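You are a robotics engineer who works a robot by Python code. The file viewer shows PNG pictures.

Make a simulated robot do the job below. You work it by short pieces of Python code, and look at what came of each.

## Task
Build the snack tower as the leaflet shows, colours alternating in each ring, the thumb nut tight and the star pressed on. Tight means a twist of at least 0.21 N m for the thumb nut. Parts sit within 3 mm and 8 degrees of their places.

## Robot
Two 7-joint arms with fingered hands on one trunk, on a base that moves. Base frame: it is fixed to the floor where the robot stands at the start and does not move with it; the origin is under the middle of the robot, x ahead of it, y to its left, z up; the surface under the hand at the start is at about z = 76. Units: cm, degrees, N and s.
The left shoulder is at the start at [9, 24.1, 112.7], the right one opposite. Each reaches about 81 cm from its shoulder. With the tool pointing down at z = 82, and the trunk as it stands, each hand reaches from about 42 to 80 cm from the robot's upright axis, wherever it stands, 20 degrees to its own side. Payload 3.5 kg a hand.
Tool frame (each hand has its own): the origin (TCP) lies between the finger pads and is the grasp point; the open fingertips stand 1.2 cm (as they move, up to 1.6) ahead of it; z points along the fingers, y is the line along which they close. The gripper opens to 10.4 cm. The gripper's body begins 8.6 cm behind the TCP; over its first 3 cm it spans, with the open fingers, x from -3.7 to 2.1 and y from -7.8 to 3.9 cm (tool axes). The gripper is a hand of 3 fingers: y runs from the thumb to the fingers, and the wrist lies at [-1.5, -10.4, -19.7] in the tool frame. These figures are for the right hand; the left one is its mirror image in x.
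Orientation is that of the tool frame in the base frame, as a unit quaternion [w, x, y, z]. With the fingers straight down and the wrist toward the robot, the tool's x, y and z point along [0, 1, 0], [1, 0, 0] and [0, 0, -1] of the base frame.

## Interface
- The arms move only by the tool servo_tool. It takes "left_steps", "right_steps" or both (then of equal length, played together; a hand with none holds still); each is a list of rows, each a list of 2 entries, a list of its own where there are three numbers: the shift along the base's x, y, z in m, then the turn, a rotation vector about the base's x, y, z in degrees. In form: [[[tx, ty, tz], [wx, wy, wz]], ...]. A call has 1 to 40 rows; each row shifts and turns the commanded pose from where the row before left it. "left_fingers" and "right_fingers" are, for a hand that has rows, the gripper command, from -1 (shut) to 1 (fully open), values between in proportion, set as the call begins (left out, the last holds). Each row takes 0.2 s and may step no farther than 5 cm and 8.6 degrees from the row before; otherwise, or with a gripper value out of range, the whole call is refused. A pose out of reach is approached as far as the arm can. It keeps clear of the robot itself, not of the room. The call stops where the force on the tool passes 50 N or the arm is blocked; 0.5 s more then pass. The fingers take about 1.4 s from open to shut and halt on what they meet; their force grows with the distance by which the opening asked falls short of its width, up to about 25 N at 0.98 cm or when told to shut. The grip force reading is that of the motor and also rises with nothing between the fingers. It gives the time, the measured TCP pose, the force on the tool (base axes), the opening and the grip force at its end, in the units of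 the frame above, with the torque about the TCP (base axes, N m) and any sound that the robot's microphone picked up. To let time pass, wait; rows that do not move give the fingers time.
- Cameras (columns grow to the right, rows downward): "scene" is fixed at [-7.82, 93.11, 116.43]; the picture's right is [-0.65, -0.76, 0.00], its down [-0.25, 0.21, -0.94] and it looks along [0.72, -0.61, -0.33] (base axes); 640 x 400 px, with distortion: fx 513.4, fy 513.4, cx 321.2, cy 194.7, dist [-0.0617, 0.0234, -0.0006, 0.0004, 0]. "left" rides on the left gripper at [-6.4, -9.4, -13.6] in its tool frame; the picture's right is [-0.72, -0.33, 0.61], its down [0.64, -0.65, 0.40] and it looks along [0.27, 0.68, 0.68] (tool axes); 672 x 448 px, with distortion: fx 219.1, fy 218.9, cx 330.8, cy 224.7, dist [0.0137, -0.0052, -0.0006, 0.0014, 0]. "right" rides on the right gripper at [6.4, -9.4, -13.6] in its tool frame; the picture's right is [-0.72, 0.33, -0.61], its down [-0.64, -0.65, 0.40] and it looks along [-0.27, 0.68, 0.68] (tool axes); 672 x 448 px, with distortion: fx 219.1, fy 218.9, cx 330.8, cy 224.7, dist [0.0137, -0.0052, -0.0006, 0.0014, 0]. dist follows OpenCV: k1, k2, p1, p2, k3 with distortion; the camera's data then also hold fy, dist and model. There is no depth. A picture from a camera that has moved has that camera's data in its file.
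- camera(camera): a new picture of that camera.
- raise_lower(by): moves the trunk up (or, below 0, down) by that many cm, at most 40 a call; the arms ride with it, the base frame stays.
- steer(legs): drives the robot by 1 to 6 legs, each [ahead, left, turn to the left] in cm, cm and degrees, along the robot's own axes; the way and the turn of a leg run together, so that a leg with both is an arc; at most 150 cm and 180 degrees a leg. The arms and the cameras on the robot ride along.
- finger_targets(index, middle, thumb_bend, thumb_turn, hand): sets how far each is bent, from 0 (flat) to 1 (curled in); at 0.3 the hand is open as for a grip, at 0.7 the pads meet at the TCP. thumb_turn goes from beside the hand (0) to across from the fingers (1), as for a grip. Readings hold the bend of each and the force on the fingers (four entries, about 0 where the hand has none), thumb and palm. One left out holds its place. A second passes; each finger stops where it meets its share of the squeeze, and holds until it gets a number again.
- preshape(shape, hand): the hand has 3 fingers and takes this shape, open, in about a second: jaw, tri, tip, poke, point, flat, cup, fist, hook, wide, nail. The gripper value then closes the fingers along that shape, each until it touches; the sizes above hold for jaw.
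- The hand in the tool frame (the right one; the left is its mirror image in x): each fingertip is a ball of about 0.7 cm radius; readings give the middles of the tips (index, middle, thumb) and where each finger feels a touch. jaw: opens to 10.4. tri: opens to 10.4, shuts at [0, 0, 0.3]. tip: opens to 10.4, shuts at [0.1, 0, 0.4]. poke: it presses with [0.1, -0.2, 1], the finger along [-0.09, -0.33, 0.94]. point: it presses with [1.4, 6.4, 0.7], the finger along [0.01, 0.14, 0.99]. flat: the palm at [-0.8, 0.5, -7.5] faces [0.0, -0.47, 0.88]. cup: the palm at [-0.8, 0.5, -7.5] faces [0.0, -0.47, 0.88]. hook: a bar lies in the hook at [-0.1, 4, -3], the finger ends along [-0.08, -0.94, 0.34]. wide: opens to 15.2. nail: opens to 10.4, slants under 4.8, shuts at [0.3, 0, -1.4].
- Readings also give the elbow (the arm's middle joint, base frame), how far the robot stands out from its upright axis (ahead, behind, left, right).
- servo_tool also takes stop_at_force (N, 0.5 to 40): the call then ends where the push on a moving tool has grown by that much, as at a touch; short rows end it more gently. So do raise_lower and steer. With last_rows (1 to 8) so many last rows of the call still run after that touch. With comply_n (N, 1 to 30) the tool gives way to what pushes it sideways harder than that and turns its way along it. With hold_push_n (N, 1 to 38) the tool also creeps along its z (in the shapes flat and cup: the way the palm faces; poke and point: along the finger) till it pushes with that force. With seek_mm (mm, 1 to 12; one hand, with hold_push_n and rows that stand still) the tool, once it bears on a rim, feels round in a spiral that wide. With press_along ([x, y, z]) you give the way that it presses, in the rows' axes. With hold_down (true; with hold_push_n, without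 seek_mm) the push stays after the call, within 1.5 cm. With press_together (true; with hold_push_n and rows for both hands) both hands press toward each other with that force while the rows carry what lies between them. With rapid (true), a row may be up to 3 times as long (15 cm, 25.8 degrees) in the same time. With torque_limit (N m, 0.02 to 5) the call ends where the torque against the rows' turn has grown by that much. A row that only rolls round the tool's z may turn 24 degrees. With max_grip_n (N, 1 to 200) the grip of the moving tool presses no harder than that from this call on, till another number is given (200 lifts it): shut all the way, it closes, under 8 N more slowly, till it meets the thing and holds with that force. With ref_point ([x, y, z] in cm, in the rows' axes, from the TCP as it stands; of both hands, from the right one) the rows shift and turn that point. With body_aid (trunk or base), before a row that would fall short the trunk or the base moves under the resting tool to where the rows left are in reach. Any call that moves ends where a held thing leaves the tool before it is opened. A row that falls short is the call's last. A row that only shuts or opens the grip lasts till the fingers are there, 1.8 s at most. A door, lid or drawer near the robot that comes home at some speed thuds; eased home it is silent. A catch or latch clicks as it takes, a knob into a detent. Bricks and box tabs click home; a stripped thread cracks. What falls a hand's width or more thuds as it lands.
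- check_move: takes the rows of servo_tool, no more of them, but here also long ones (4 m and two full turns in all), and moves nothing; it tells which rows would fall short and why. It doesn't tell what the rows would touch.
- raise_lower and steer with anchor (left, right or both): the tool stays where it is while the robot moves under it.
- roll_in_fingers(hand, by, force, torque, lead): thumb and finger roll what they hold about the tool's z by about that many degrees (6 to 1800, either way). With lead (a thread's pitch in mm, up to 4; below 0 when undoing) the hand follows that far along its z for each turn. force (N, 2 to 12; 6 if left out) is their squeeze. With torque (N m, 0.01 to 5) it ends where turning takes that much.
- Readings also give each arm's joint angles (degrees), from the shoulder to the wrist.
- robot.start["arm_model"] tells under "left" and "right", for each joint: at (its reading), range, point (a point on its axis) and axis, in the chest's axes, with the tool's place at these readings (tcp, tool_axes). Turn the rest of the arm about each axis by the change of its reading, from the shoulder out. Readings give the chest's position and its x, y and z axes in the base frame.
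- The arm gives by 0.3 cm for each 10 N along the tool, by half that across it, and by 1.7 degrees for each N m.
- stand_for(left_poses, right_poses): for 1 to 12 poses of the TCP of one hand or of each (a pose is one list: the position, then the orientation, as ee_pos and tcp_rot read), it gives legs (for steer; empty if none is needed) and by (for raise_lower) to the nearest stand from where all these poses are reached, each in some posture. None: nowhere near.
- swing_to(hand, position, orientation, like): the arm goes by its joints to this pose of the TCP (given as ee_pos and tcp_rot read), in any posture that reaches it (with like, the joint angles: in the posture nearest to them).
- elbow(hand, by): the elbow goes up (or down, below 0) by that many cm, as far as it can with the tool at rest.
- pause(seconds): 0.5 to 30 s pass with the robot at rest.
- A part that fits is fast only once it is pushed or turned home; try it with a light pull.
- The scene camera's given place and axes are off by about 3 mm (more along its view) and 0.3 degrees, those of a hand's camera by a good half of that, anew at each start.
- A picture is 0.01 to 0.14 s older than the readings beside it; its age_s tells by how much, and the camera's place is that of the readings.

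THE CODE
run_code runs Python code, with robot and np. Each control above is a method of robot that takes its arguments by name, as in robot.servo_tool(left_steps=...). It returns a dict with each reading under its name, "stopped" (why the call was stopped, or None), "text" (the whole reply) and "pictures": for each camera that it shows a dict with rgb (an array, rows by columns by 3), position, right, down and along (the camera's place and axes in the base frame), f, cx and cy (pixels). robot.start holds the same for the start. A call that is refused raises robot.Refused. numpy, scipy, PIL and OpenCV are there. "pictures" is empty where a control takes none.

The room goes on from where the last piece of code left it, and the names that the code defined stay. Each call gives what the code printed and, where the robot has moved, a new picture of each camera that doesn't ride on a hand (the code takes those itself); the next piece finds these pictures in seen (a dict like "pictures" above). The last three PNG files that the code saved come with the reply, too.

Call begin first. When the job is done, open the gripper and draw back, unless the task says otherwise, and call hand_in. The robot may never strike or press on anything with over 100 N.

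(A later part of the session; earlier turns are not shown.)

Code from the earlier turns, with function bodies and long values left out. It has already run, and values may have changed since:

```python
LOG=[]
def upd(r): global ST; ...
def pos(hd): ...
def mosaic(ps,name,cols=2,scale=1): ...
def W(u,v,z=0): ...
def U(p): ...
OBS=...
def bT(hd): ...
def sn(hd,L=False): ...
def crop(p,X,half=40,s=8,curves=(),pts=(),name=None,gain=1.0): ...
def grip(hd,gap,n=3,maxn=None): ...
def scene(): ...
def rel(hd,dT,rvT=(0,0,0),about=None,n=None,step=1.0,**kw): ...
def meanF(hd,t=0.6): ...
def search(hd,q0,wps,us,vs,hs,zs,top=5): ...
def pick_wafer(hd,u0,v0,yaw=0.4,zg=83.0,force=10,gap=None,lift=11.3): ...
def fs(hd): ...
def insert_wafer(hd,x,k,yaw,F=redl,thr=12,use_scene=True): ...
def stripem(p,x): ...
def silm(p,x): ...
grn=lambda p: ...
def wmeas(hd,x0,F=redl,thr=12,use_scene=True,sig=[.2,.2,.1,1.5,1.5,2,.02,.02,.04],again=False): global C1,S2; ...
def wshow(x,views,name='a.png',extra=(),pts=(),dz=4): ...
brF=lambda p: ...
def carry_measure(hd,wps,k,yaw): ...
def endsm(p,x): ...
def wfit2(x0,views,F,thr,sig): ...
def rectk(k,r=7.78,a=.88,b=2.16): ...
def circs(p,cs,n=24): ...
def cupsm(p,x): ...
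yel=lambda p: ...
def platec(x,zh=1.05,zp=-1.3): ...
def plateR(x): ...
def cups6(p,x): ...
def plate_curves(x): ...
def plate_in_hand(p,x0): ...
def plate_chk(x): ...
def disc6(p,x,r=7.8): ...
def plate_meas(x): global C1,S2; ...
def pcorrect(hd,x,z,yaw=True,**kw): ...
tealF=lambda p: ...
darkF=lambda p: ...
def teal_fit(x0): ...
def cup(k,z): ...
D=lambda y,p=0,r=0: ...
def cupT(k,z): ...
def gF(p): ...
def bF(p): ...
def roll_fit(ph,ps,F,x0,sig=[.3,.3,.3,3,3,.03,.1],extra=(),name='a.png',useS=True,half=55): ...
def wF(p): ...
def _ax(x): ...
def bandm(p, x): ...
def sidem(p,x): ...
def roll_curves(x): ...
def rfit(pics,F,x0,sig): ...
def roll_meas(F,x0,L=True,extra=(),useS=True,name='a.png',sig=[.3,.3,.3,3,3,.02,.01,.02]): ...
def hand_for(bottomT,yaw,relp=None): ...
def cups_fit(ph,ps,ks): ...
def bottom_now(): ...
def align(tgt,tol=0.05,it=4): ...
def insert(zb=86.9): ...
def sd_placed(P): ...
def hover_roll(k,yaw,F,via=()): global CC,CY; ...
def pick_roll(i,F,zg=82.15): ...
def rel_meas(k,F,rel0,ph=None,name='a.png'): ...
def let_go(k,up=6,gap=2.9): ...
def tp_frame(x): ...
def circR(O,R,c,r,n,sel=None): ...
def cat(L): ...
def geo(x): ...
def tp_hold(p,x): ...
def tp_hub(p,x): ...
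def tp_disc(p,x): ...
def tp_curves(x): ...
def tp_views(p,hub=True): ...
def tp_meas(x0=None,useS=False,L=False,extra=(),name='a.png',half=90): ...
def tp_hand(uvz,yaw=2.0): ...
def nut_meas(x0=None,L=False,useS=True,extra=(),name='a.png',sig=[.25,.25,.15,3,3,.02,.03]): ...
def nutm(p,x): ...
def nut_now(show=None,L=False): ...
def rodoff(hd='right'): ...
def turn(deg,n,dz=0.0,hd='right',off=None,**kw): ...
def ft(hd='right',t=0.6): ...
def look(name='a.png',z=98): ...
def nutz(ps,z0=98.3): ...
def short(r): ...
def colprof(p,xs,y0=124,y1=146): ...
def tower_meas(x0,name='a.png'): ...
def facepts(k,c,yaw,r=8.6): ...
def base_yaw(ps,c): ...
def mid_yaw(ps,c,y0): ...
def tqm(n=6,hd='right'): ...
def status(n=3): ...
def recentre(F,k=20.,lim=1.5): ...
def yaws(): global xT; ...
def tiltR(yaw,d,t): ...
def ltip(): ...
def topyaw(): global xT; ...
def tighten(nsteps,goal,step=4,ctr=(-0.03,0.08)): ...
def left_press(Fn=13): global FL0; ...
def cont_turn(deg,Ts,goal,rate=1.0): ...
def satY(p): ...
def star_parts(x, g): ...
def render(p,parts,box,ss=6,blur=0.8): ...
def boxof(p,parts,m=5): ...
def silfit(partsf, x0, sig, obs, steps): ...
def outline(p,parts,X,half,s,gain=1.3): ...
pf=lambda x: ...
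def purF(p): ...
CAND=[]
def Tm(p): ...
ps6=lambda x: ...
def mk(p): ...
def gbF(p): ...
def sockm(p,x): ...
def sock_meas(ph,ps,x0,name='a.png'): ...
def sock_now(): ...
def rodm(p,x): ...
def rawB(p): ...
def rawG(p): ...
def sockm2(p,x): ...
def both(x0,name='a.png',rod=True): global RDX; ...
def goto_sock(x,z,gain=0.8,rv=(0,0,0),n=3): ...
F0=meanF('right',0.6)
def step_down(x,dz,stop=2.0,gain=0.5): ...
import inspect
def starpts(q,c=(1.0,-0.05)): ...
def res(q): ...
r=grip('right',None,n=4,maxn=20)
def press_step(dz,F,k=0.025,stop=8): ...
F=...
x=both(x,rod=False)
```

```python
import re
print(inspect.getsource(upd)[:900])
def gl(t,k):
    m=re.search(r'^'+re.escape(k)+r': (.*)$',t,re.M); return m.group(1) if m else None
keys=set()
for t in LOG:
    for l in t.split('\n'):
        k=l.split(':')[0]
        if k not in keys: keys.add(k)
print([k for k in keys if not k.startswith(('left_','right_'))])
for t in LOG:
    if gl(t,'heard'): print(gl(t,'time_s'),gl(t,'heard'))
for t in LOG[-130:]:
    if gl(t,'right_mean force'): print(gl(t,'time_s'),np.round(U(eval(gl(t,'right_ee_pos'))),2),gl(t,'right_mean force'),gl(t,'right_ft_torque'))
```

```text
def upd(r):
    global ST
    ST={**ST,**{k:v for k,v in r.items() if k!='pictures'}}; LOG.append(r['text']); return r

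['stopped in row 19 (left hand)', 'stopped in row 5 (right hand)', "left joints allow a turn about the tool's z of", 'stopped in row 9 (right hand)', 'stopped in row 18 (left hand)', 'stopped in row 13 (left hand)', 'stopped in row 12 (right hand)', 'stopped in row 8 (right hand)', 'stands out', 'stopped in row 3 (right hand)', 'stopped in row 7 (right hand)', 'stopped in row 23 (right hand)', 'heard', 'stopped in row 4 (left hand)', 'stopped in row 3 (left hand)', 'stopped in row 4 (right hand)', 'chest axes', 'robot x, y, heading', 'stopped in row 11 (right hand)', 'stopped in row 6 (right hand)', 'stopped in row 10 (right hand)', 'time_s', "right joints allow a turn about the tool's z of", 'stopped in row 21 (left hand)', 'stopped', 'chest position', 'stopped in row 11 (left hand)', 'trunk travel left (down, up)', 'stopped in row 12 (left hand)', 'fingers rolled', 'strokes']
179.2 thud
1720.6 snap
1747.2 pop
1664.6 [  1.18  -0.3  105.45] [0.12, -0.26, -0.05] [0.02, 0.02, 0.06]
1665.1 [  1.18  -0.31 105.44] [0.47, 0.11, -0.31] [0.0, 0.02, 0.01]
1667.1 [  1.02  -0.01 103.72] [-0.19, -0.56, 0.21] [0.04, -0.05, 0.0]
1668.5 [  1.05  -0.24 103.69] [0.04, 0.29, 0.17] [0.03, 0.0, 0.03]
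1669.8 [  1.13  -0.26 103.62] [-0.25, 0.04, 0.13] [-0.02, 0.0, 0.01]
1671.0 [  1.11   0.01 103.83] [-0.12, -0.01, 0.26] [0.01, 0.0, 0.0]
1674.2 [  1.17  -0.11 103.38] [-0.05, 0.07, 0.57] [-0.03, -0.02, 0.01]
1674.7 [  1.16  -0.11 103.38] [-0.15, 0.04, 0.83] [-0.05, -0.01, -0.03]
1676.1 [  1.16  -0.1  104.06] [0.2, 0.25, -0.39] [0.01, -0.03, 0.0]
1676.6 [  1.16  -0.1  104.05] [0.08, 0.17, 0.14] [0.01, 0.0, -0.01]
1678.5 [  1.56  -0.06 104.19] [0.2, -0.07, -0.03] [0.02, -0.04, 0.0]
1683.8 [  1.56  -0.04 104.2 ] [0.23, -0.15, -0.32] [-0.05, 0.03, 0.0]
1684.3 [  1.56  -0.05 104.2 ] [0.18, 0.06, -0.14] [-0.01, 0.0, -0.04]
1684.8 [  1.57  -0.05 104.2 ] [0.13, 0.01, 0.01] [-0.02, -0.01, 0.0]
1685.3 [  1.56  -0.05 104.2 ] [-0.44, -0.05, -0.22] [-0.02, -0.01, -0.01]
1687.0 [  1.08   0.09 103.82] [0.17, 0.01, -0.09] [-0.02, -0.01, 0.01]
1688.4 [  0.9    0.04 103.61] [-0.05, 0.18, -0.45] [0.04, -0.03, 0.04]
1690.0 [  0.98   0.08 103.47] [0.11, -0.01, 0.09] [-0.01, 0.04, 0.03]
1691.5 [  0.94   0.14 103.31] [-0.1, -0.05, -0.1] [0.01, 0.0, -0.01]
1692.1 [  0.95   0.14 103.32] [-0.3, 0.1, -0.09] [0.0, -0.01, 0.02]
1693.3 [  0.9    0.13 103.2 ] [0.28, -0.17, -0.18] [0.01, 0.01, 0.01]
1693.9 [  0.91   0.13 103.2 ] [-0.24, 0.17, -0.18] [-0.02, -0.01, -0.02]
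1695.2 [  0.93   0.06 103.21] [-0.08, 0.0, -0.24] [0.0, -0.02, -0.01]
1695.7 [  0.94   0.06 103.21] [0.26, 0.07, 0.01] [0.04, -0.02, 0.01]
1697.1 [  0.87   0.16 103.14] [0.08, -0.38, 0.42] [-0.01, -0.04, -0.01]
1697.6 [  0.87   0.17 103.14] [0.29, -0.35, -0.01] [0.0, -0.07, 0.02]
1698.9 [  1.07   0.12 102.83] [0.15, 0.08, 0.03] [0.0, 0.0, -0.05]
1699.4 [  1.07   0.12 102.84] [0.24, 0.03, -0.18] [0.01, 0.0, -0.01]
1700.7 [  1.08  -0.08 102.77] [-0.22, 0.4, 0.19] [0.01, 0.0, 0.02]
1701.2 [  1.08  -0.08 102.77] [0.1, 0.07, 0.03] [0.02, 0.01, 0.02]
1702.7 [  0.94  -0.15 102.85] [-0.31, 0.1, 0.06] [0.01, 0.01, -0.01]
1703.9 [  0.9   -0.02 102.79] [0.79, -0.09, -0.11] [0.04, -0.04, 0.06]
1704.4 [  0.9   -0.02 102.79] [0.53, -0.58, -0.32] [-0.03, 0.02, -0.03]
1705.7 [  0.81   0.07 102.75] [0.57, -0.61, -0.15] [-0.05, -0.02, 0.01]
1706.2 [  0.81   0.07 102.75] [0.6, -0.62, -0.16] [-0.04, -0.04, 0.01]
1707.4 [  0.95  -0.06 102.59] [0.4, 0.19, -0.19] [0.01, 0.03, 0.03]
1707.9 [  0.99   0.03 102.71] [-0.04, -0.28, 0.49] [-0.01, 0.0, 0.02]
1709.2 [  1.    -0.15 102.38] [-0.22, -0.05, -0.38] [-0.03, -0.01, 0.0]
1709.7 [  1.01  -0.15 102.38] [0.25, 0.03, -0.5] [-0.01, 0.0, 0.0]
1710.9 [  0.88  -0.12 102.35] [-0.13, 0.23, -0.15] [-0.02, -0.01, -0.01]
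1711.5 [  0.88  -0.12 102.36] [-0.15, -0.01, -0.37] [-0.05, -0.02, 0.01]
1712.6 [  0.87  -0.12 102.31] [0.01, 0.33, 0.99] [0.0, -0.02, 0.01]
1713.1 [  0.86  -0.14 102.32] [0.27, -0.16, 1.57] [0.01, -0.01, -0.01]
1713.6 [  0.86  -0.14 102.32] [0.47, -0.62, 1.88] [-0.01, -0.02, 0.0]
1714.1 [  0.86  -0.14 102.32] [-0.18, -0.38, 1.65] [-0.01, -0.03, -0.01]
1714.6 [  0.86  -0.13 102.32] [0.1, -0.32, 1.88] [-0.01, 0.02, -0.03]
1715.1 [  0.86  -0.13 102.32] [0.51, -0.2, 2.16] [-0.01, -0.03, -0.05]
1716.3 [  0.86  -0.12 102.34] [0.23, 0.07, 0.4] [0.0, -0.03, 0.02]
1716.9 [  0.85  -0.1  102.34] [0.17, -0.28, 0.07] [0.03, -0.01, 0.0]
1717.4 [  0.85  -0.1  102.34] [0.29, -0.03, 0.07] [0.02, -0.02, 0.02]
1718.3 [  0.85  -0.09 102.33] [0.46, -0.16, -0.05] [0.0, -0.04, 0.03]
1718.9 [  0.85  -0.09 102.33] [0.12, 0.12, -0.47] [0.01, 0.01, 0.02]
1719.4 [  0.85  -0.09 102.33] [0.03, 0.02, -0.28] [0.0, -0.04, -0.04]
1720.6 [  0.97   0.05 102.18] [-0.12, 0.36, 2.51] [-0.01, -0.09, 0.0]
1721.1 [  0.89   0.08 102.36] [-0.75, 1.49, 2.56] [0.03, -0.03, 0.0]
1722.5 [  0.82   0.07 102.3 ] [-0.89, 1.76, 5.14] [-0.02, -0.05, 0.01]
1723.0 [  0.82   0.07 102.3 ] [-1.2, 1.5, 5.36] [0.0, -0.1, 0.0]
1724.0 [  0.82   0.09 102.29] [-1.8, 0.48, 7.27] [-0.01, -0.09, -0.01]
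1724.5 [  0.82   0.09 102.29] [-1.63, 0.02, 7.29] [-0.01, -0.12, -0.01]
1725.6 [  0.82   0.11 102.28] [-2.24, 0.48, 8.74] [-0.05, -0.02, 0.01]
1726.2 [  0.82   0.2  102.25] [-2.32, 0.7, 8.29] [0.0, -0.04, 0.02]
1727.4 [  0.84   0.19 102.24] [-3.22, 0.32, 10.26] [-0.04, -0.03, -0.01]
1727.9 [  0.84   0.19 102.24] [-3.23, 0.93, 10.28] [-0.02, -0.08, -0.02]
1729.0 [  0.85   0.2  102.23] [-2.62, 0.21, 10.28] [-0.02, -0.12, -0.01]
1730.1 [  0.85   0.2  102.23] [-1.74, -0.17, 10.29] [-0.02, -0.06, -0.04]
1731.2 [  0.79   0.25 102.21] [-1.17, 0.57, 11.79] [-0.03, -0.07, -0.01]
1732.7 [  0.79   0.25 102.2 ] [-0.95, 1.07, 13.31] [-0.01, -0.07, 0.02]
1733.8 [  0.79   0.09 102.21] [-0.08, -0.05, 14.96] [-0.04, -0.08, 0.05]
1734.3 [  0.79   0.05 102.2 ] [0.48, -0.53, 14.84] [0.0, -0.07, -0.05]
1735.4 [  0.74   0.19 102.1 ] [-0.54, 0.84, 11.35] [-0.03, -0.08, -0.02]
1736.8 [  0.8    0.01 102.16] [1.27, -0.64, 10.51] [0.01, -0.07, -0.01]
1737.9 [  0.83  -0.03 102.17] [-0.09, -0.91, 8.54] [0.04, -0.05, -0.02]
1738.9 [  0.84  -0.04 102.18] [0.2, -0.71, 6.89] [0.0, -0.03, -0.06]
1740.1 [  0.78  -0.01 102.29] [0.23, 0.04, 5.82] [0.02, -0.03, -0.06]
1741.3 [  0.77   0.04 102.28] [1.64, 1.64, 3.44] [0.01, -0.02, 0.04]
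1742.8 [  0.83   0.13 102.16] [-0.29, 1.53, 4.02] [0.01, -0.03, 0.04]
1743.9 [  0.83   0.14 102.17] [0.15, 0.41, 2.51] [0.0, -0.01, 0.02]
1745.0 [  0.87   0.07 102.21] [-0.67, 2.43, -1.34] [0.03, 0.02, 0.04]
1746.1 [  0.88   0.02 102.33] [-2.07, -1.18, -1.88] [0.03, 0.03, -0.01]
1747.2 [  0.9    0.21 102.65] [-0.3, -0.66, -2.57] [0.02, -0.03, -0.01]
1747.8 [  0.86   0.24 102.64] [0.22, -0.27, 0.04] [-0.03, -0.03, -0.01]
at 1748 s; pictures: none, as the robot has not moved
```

```python
def sounds(t0=0):
    return [(gl(t,'time_s'),gl(t,'heard')) for t in LOG if gl(t,'heard') and float(gl(t,'time_s'))>t0]
t0=ST['time_s']
for i in range(8):
    x,F=step_down(x,0.1,stop=5.0,gain=0.4)
    print(sounds(t0))
    if F[2]>5 or np.hypot(F[0],F[1])>3: break
```

```text
rod [ 1.   -0.04  0.36] socket [ 1.    0.05 98.45  1.44  2.56  0.75] ([35, 35], 0.12) sd [0.02 0.01 0.01 1.47 0.81] err [ 0.   -0.09]
      False F [ 0.2 -0.3  0. ] tcp z 102.51 [8.9, 8.4, 0.0, 0.0, 17.8] 
[]
rod [ 1.   -0.04  0.36] socket [ 0.91  0.04 98.4   1.    2.41  0.76] ([34, 38], 0.13) sd [0.02 0.02 0.02 1.45 0.92] err [ 0.09 -0.08]
      False F [ 0.7 -0.3  0. ] tcp z 102.26 [9.6, 8.3, 0.0, 0.0, 17.6] 
[]
rod [ 1.   -0.04  0.36] socket [ 0.91  0.04 98.41  0.92  2.51  0.75] ([36, 38], 0.12) sd [0.02 0.02 0.02 1.46 0.93] err [ 0.09 -0.08]
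      False F [ 0.2 -0.3 -0.2] tcp z 102.26 [9.6, 8.3, 0.1, 0.0, 17.4] 
[]
rod [ 1.   -0.04  0.36] socket [ 0.95 -0.02 98.31  0.45  1.06  0.75] ([34, 38], 0.13) sd [0.02 0.01 0.01 1.41 0.85] err [ 0.05 -0.02]
      False F [0.7 0.1 0.7] tcp z 102.29 [10.5, 6.9, 0.1, 0.0, 17.5] 
[]
rod [ 1.   -0.04  0.36] socket [ 0.97 -0.02 98.31  0.84  1.15  0.76] ([30, 38], 0.13) sd [0.02 0.01 0.02 1.48 0.83] err [ 0.03 -0.02]
      False F [-0.1  0.2  2.4] tcp z 102.21 [10.3, 7.5, 0.0, 0.0, 18.2] 
[]
rod [ 1.   -0.04  0.36] socket [ 0.96 -0.02 98.31  1.53  1.32  0.76] ([31, 38], 0.15) sd [0.02 0.01 0.01 1.43 0.81] err [ 0.04 -0.02]
      False F [-0.1 -0.2  2.5] tcp z 102.21 [10.2, 7.5, 0.1, 0.0, 18.1] 
[]
rod [ 1.   -0.04  0.36] socket [ 1.01 -0.09 98.29  2.25  0.46  0.76] ([31, 38], 0.13) sd [0.02 0.01 0.01 1.43 0.83] err [-0.01  0.05]
      False F [-0.7  0.7  4.4] tcp z 102.20 [11.0, 7.2, 0.0, 0.0, 19.2] 
[]
rod [ 1.   -0.04  0.36] socket [ 1.09 -0.15 98.35  1.12  1.43  0.76] ([31, 38], 0.15) sd [0.02 0.01 0.01 1.42 0.85] err [-0.09  0.11]
      False F [-0.6  0.2  7.4] tcp z 102.23 [10.5, 8.5, 0.0, 0.0, 20.3] 
[]
at 1762 s; pictures: scene, a.png
```

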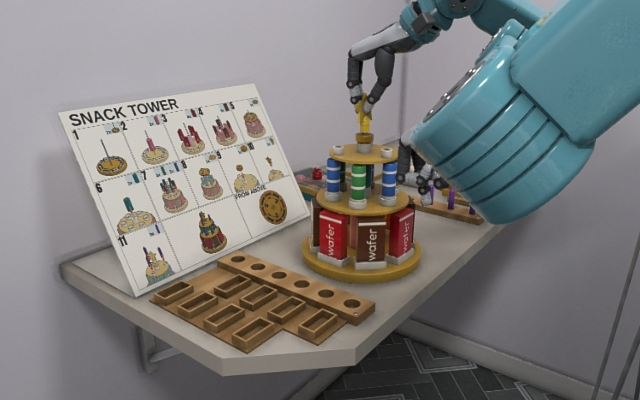

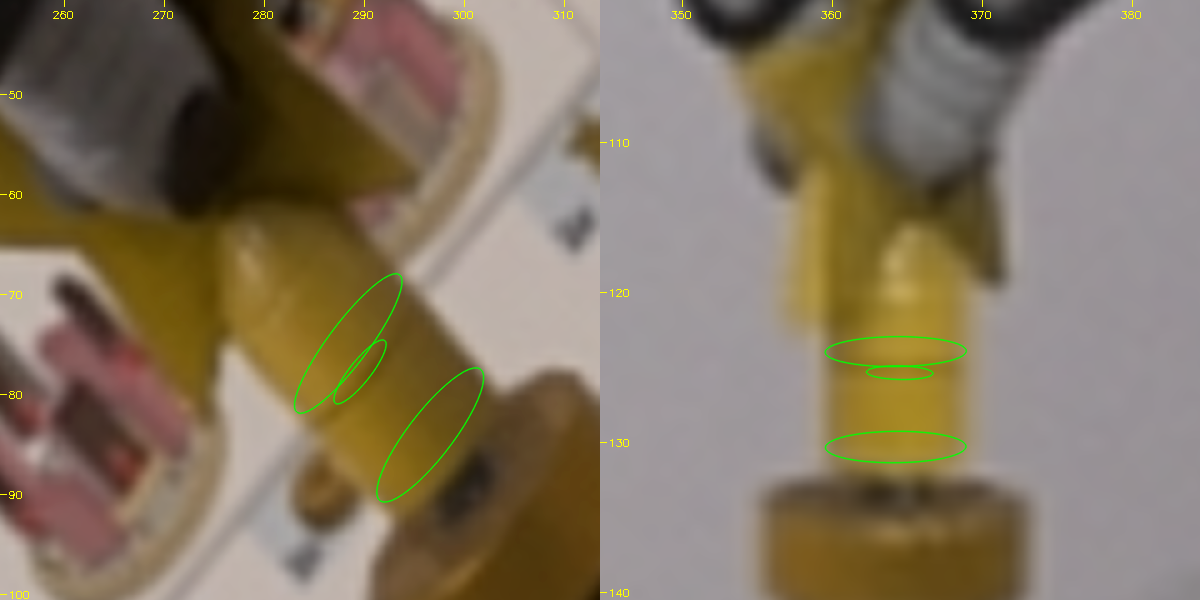

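```python
for i in range(5):
    F=press_step(0.12,F)
    print(sounds(t0))
    if sounds(t0) or F[2]>14 or np.hypot(F[0],F[1])>4: break
x=both(x,rod=False); print(sounds(t0))
```

```text
False F [-0.7 -1.3  8.9] T [  0.98   0.08 102.17] [10.5, 9.9, 0.0, 0.0, 21.1] [] [[0.62, 0.34, 0.34], [-0.88, 0.19, 0.15], [-0.05, -0.17, 0.2]]
[]
False F [0.4 0.8 9.7] T [  0.93   0.14 102.15] [11.8, 11.1, 0.1, 0.0, 22.6] [] [[0.65, 0.31, 0.25], [-1.34, 0.19, 0.13], [-0.08, -0.21, 0.24]]
[]
False F [ 1.  -0.2 12. ] T [  0.96   0.08 102.03] [12.2, 11.3, 0.0, 0.0, 22.8] [] [[0.74, 0.39, 0.22], [-1.32, 0.11, 0.24], [-0.03, -0.2, 0.16]]
[]
False F [ 0.5  0.3 13.4] T [  0.99   0.05 102.02] [12.6, 11.2, 0.1, 0.0, 23.9] [] [[0.81, 0.31, 0.31], [-1.31, 0.11, 0.2], [-0.09, -0.15, 0.18]]
[]
False F [ 0.1 -0.3 14.8] T [  1.01   0.13 102.13] [13.6, 9.5, 0.0, 0.1, 23.2] [] [[0.73, 0.43, 0.41], [-1.31, 0.09, 0.3], [-0.07, -0.21, 0.16]]
[]
rod [ 1.   -0.04  0.36] socket [ 1.04 -0.03 98.44  0.75  0.46  0.77] ([29, 38], 0.18) sd [0.03 0.02 0.02 1.56 0.94] err [-0.04 -0.01]
[]
at 1769 s; pictures: scene, a.png
```

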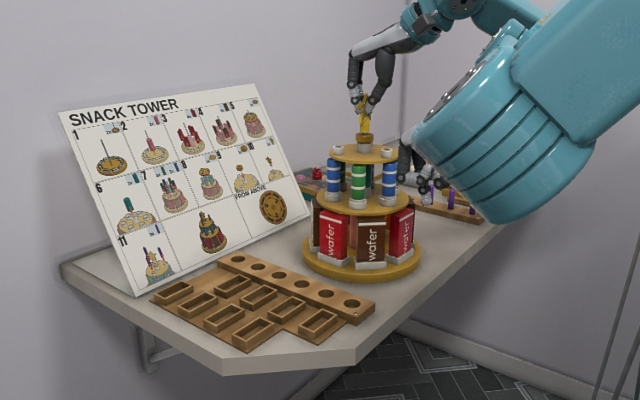

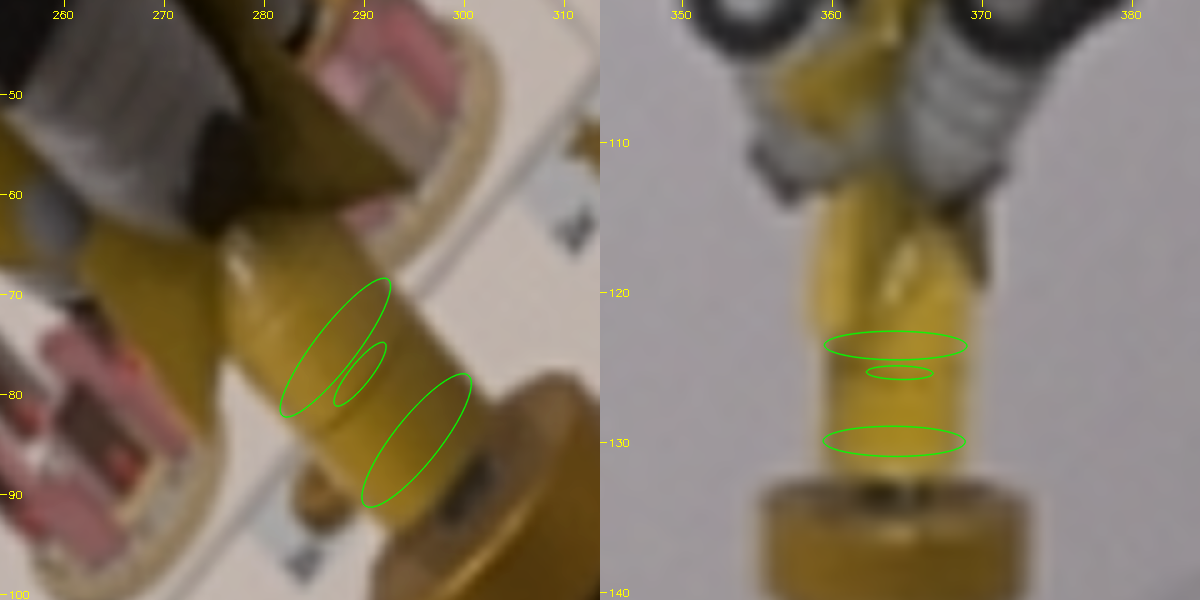

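```python
for i in range(4):
    F=press_step(-0.2,F,stop=12)
    if F[2]<5: break
r=grip('right',None,n=4,maxn=12); ft()
F=meanF('right',0.5)-F0
x=both(x,rod=False); print(sounds(t0),ST['right_fingertips'])
def starview(name='b.png'):
    pl=sn('left',False); ps=scene(); pr=sn('right',False)
    mosaic([crop(pl,W(1,0,101.5),half=50,s=6,gain=1.1),crop(ps,W(1,0,101.5),half=25,s=12),crop(pr,W(1,0,101.5),half=60,s=5,gain=1.2)],name)
    return pl,ps,pr
pl,ps,pr=starview()
```

```text
False F [-0.5 -0.5 12.4] T [  1.02   0.16 102.14] [11.2, 10.8, 0.0, 0.0, 22.8] [] [[0.64, 0.17, 0.34], [-1.41, 0.04, 0.32], [-0.2, -0.32, 0.15]]
False F [-0.1  0.1  8. ] T [  0.91   0.18 102.05] [11.0, 9.5, 0.0, 0.0, 21.1] [] [[0.77, 0.29, 0.33], [-1.28, 0.13, 0.21], [-0.22, -0.3, 0.2]]
False F [ 1.  -0.5  5.4] T [  0.95   0.08 102.03] [11.0, 9.1, 0.0, 0.1, 19.6] [] [[0.67, 0.25, 0.3], [-1.33, 0.1, 0.15], [-0.1, -0.27, 0.24]]
False F [0.2 0.4 4. ] T [  0.99   0.06 102.04] [10.9, 8.8, 0.0, 0.1, 19.9] [] [[0.79, 0.23, 0.3], [-1.23, 0.1, 0.22], [-0.06, -0.26, 0.22]]
yaw 1.1 T [  0.87   0.05 102.08] F [ 0.3 -0.2  3.3] tq [0.0, -0.01, -0.02] ff [6.8, 4.6, 0.0, 0.1, 11.7, 0.1] gap 0.0
rod [ 1.   -0.04  0.36] socket [ 1.06 -0.14 98.48  1.73 -0.17  0.76] ([28, 38], 0.13) sd [0.02 0.01 0.02 1.45 0.87] err [-0.06  0.1 ]
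[] [[0.59, 0.52, 0.39], [-1.1, 0.51, 0.41], [-0.05, -0.27, 0.22]]
at 1777 s; pictures: scene, a.png, b.png
```

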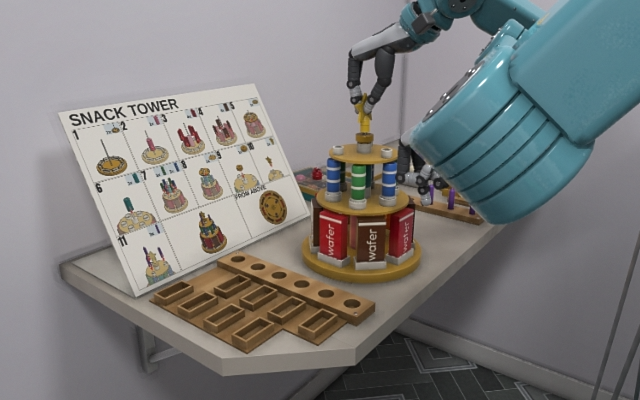

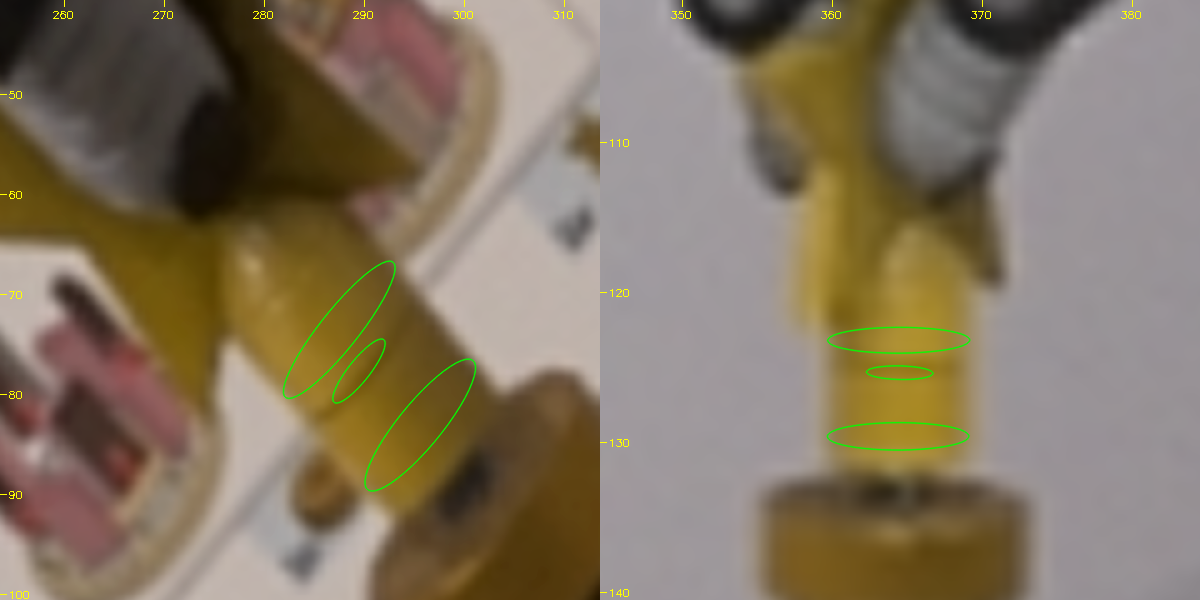

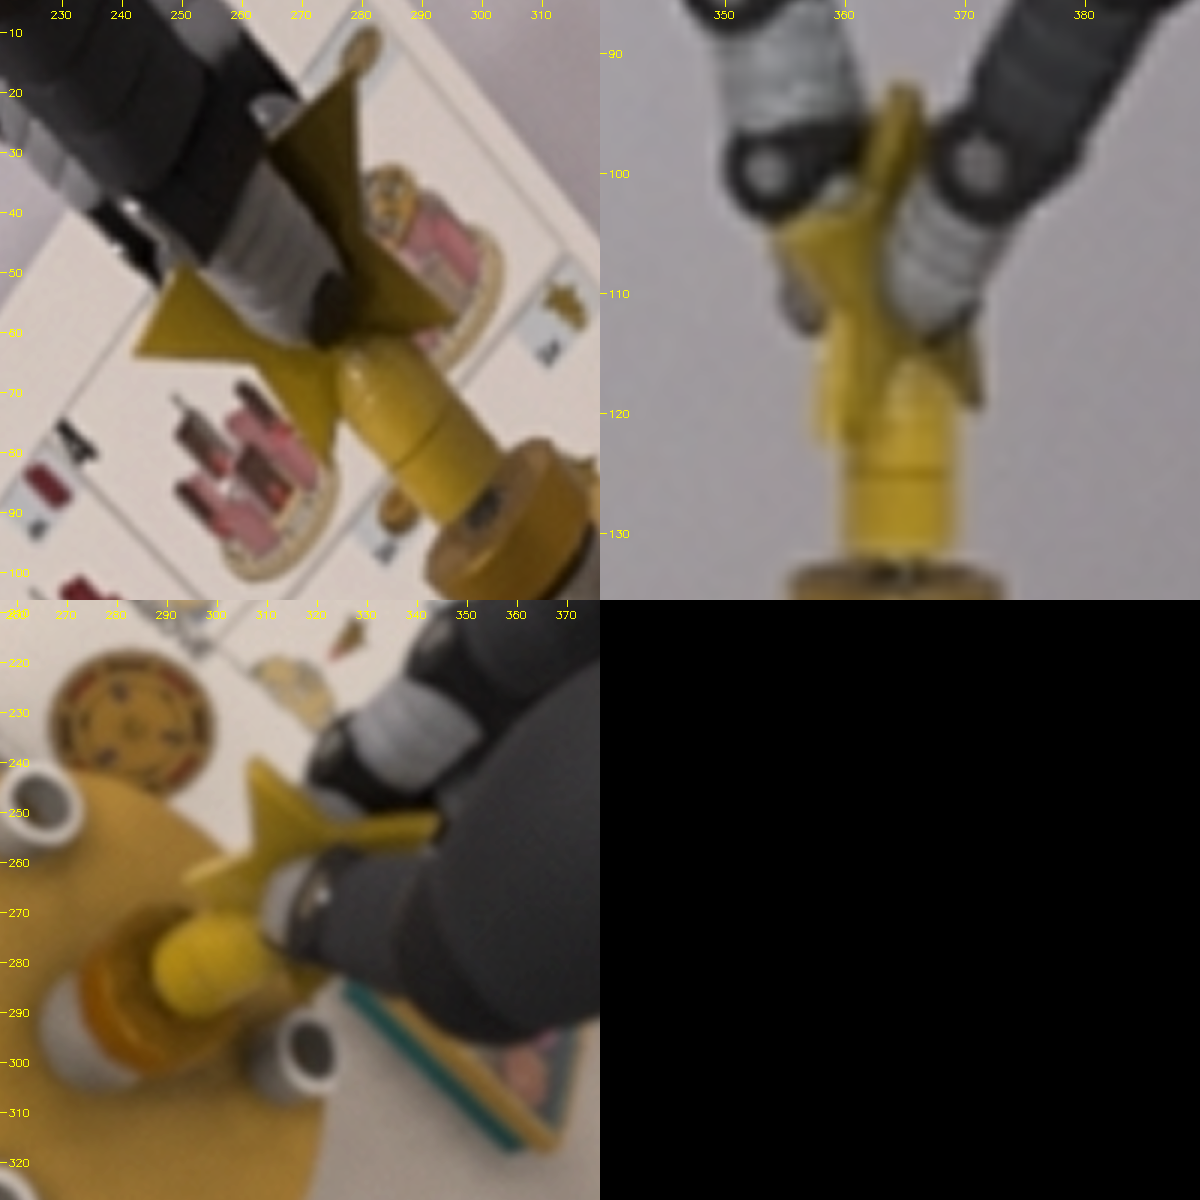

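```python
z0=U(pos('right'))[2]
for i in range(12):
    F=press_step(-0.12,F,stop=8)
    if U(pos('right'))[2]>z0+0.72: break
print(sounds(t0))
x=both(np.r_[x[:2],99.0,x[3:5]],rod=False)
```

```text
False F [ 0.2 -0.3  1.1] T [  0.91   0.09 102.11] [6.2, 4.4, 0.1, 0.0, 10.8] [] [[0.63, 0.4, 0.29], [-0.97, 0.14, 0.3], [0.04, -0.18, 0.16]]
False F [ 0.  -0.2  0. ] T [  0.93  -0.   102.06] [6.2, 4.5, 0.1, 0.1, 10.8] [] [[0.58, 0.43, 0.38], [-1.1, 0.08, 0.26], [-0.09, -0.14, 0.29]]
False F [ 0.4  1.1 -0. ] T [  0.79  -0.04 102.37] [6.2, 4.4, 0.0, 0.1, 10.8] [] [[0.58, 0.42, 0.26], [-1.02, 0.01, 0.33], [-0.08, -0.21, 0.19]]
False F [-0.2 -0.2 -0.1] T [  0.99   0.05 102.41] [6.2, 4.4, 0.0, 0.1, 10.9] [] [[0.54, 0.58, 0.34], [-1.05, 0.11, 0.29], [-0.11, -0.21, 0.18]]
False F [ 0.4  0.2 -0.2] T [  0.98  -0.02 102.56] [6.3, 4.4, 0.0, 0.0, 10.7] [] [[0.59, 0.49, 0.31], [-1.08, 0.1, 0.35], [-0.11, -0.23, 0.15]]
False F [ 0.6  0.2 -0.1] T [  0.86   0.08 102.65] [6.2, 4.5, 0.0, 0.0, 10.7] [] [[0.64, 0.5, 0.38], [-1.1, 0.08, 0.29], [-0.14, -0.28, 0.08]]
False F [0.1 0.5 0. ] T [  0.96   0.04 102.77] [6.2, 4.7, 0.0, 0.0, 11.2] [] [[0.53, 0.42, 0.29], [-1.09, 0.07, 0.35], [-0.15, -0.16, 0.18]]
False F [-0.2 -0.3 -0.4] T [  1.14   0.08 103.02] [6.1, 4.8, 0.0, 0.0, 11.3] [] [[0.61, 0.47, 0.27], [-1.1, 0.13, 0.32], [-0.07, -0.15, 0.18]]
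[]
rod [ 1.   -0.04  0.36] socket [ 1.12 -0.1  99.1   1.02 -0.22  0.75] ([33, 35], 0.18) sd [0.03 0.01 0.01 1.56 0.77] err [-0.12  0.06]
at 1787 s; pictures: scene, a.png
```

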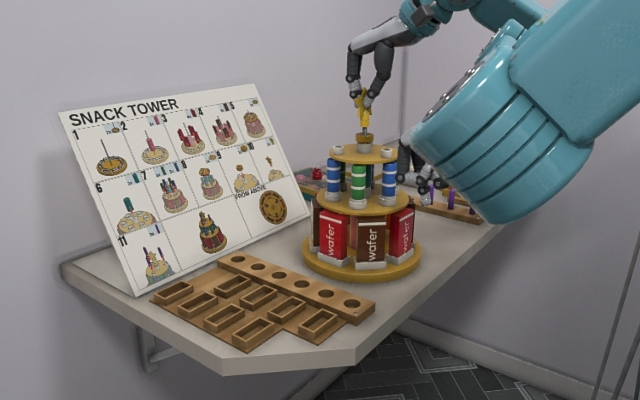

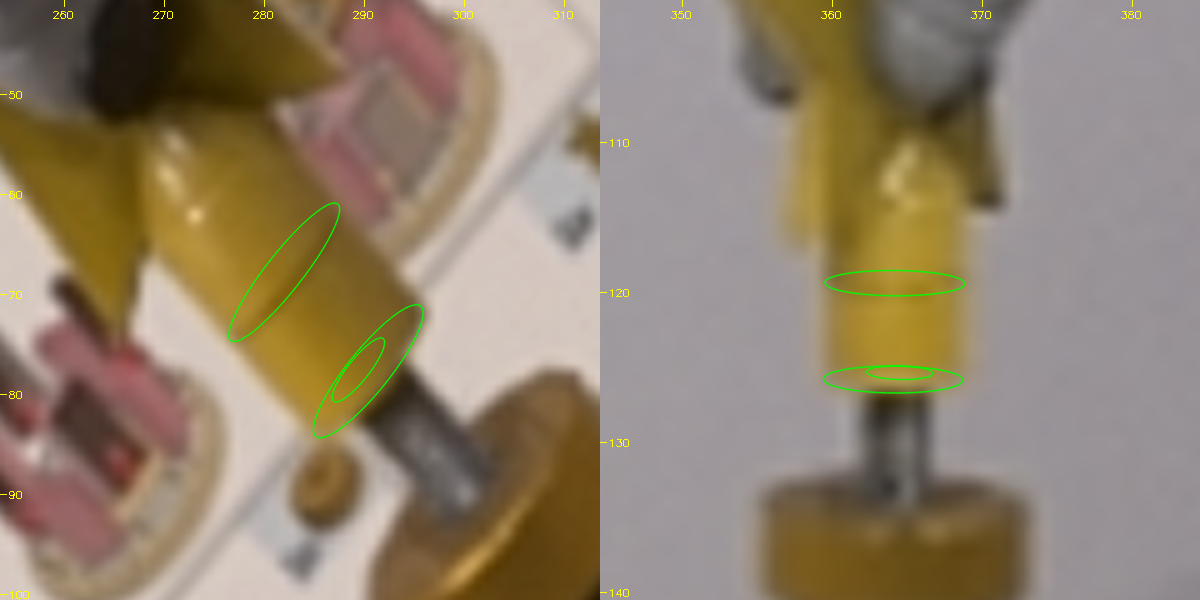

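```python
t0=ST['time_s']
for i in range(16):
    x,F=step_down(x,0.12,stop=4.0,gain=0.3)
    if sounds(t0) or F[2]>7 or np.hypot(F[0],F[1])>3: break
print(sounds(t0))
```

```text
rod [ 1.   -0.04  0.36] socket [ 1.07 -0.03 98.96  1.92  1.24  0.75] ([36, 36], 0.13) sd [0.02 0.01 0.01 1.33 0.83] err [-0.07 -0.01]
      False F [0.2 0.2 0.1] tcp z 102.86 [6.1, 4.8, 0.1, 0.0, 11.1] 
rod [ 1.   -0.04  0.36] socket [ 1.04 -0.09 98.78  1.01  0.2   0.75] ([35, 34], 0.1) sd [0.02 0.01 0.01 1.41 0.81] err [-0.03  0.05]
      False F [ 0.3 -0.2  0.4] tcp z 102.66 [6.1, 4.8, 0.0, 0.0, 11.1] 
rod [ 1.   -0.04  0.36] socket [ 1.03 -0.08 98.68 -0.43  1.1   0.75] ([35, 34], 0.09) sd [0.02 0.01 0.01 1.45 0.83] err [-0.02  0.04]
      False F [-0.3 -0.4  0.2] tcp z 102.65 [6.2, 4.9, 0.1, 0.0, 11.0] 
rod [ 1.   -0.04  0.36] socket [ 1.04 -0.09 98.54 -0.5   1.59  0.75] ([36, 36], 0.13) sd [0.02 0.01 0.01 1.42 0.85] err [-0.03  0.05]
      False F [-0.1 -0.2  0. ] tcp z 102.42 [6.3, 4.8, 0.0, 0.0, 11.0] 
rod [ 1.   -0.04  0.36] socket [ 1.02 -0.08 98.51  0.5   1.24  0.75] ([36, 34], 0.1) sd [0.02 0.01 0.01 1.44 0.82] err [-0.01  0.04]
      False F [ 0.4  0.4 -0.4] tcp z 102.42 [6.2, 4.8, 0.0, 0.1, 10.9] 
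rod [ 1.   -0.04  0.36] socket [ 1.03 -0.06 98.36  0.64  0.55  0.76] ([31, 38], 0.11) sd [0.02 0.01 0.01 1.41 0.86] err [-0.03  0.02]
      False F [ 0.1 -0.1 -0. ] tcp z 102.10 [6.2, 5.0, 0.1, 0.0, 10.9] 
rod [ 1.   -0.04  0.36] socket [ 1.04 -0.07 98.37  0.1   1.07  0.76] ([34, 38], 0.11) sd [0.02 0.01 0.01 1.39 0.86] err [-0.04  0.03]
      False F [ 0.9 -0.5  0.3] tcp z 102.10 [6.2, 4.9, 0.0, 0.1, 11.0] 
rod [ 1.   -0.04  0.36] socket [ 1.04 -0.06 98.35  0.48  0.6   0.76] ([33, 38], 0.13) sd [0.02 0.01 0.01 1.41 0.84] err [-0.04  0.02]
      False F [ 0.3 -0.3  2.5] tcp z 102.07 [6.2, 5.0, 0.0, 0.0, 11.3] 
rod [ 1.   -0.04  0.36] socket [ 1.04 -0.06 98.38 -0.12  0.51  0.76] ([31, 38], 0.14) sd [0.02 0.01 0.01 1.46 0.89] err [-0.04  0.02]
      False F [-0.6 -0.   4.1] tcp z 102.13 [6.6, 5.0, 0.0, 0.0, 12.2] snap
[('1801.2', 'snap')]
at 1802 s; pictures: scene, a.png
```

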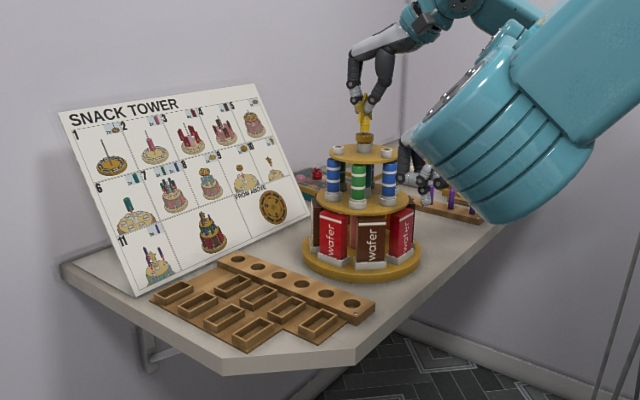

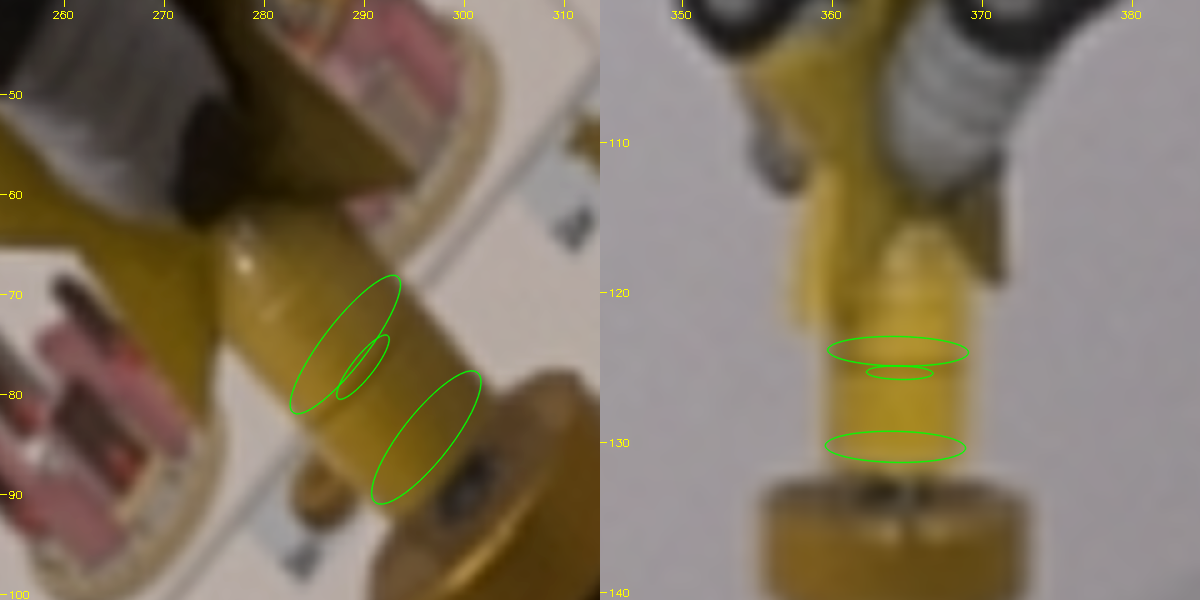

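```python
t1=ST['time_s']
r=grip('right',1.2,n=4); ft(); print(sounds(t1),ST['right_fingertips'])
r=grip('right',2.6,n=4); ft(); print(sounds(t1),ST['right_fingertips'])
pl,ps,pr=starview('a.png')
```

```text
yaw 1.0 T [  0.95   0.15 102.14] F [ 0.5 -0.6 -0. ] tq [-0.03, 0.06, -0.02] ff [0.0, 0.0, 0.0, 0.0, 0.0, 0.1] gap 1.22
[] [[0.48, 1.29, 0.41], [-1.17, 1.31, 0.44], [-0.03, -1.36, 0.34]]
yaw 1.0 T [  0.94   0.15 102.13] F [ 0.4 -0.2 -0.3] tq [-0.01, -0.02, 0.01] ff [0.0, 0.0, 0.0, 0.0, 0.0, 0.0] gap 2.58
[] [[0.55, 2.03, 0.45], [-1.06, 2.01, 0.39], [-0.05, -2.1, 0.28]]
at 1808 s; pictures: scene, a.png
```

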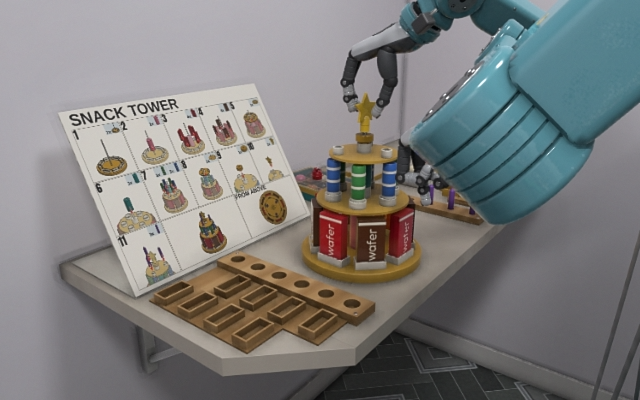

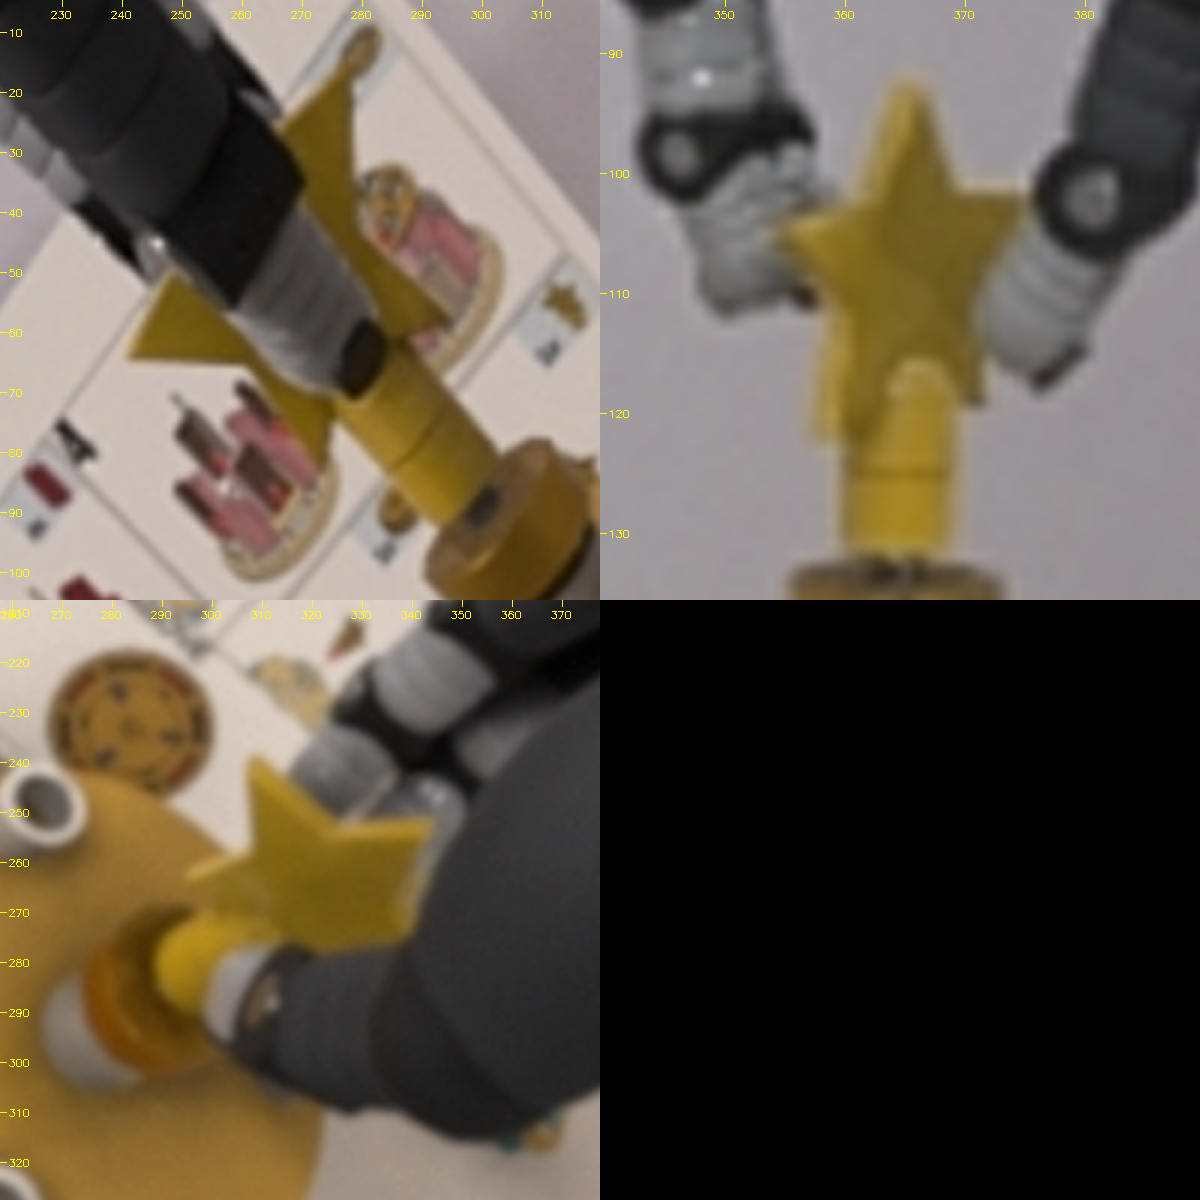

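```python
r=grip('right',3.4,n=3)
r=rel('right',[0,0,8],step=1.0,stop_at_force=2.5); print(r['stopped'],sounds(t1)); bT('right')
```

```text
None []
right T [  0.92   0.22 109.68] yaw 1.0 z [ 0.13  0.01 -0.99] F [0.1, 0.8, -0.2] gap 3.32 gf 0.0 J [ 56.   7. -49.  97.  11. -96.  50.] elb [-25. -23. 114.] stop: None
at 1813 s; pictures: scene
```

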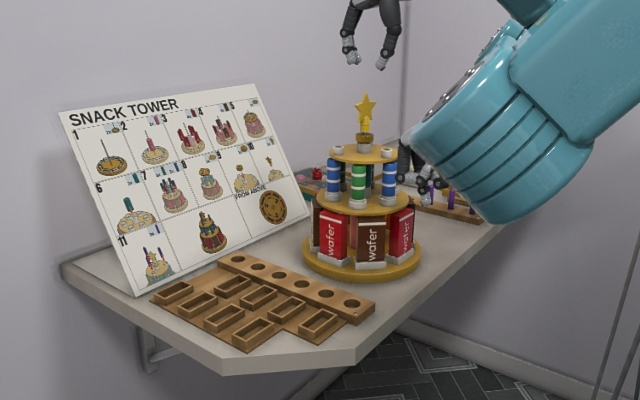

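```python
print(list(OBS.keys()),CAND)
pl=sn('left',False); pr=sn('right',False)
from PIL import Image
Image.fromarray(np.vstack([pl['rgb'],pr['rgb']])).resize((1008,1344),Image.LANCZOS).save('a.png')
```

```text
['table', 'back', 'side', 'rod', 'rolls', 'candles', 'low', 'leaf', 'pink', 'ring', 'racks', 'mid', 'box', 'teal', 'r2', 'top'] [array([  1.37, -28.14,  77.51,   0.08,   0.2 ,   0.51,   3.85]), array([ -3.44, -28.16,  77.49,   0.19,   0.45,   0.54,   3.89]), array([ -8.23, -28.12,  77.52,  -0.23,  -0.  ,   0.54,   3.82])]
at 1814 s; pictures: scene, a.png
```

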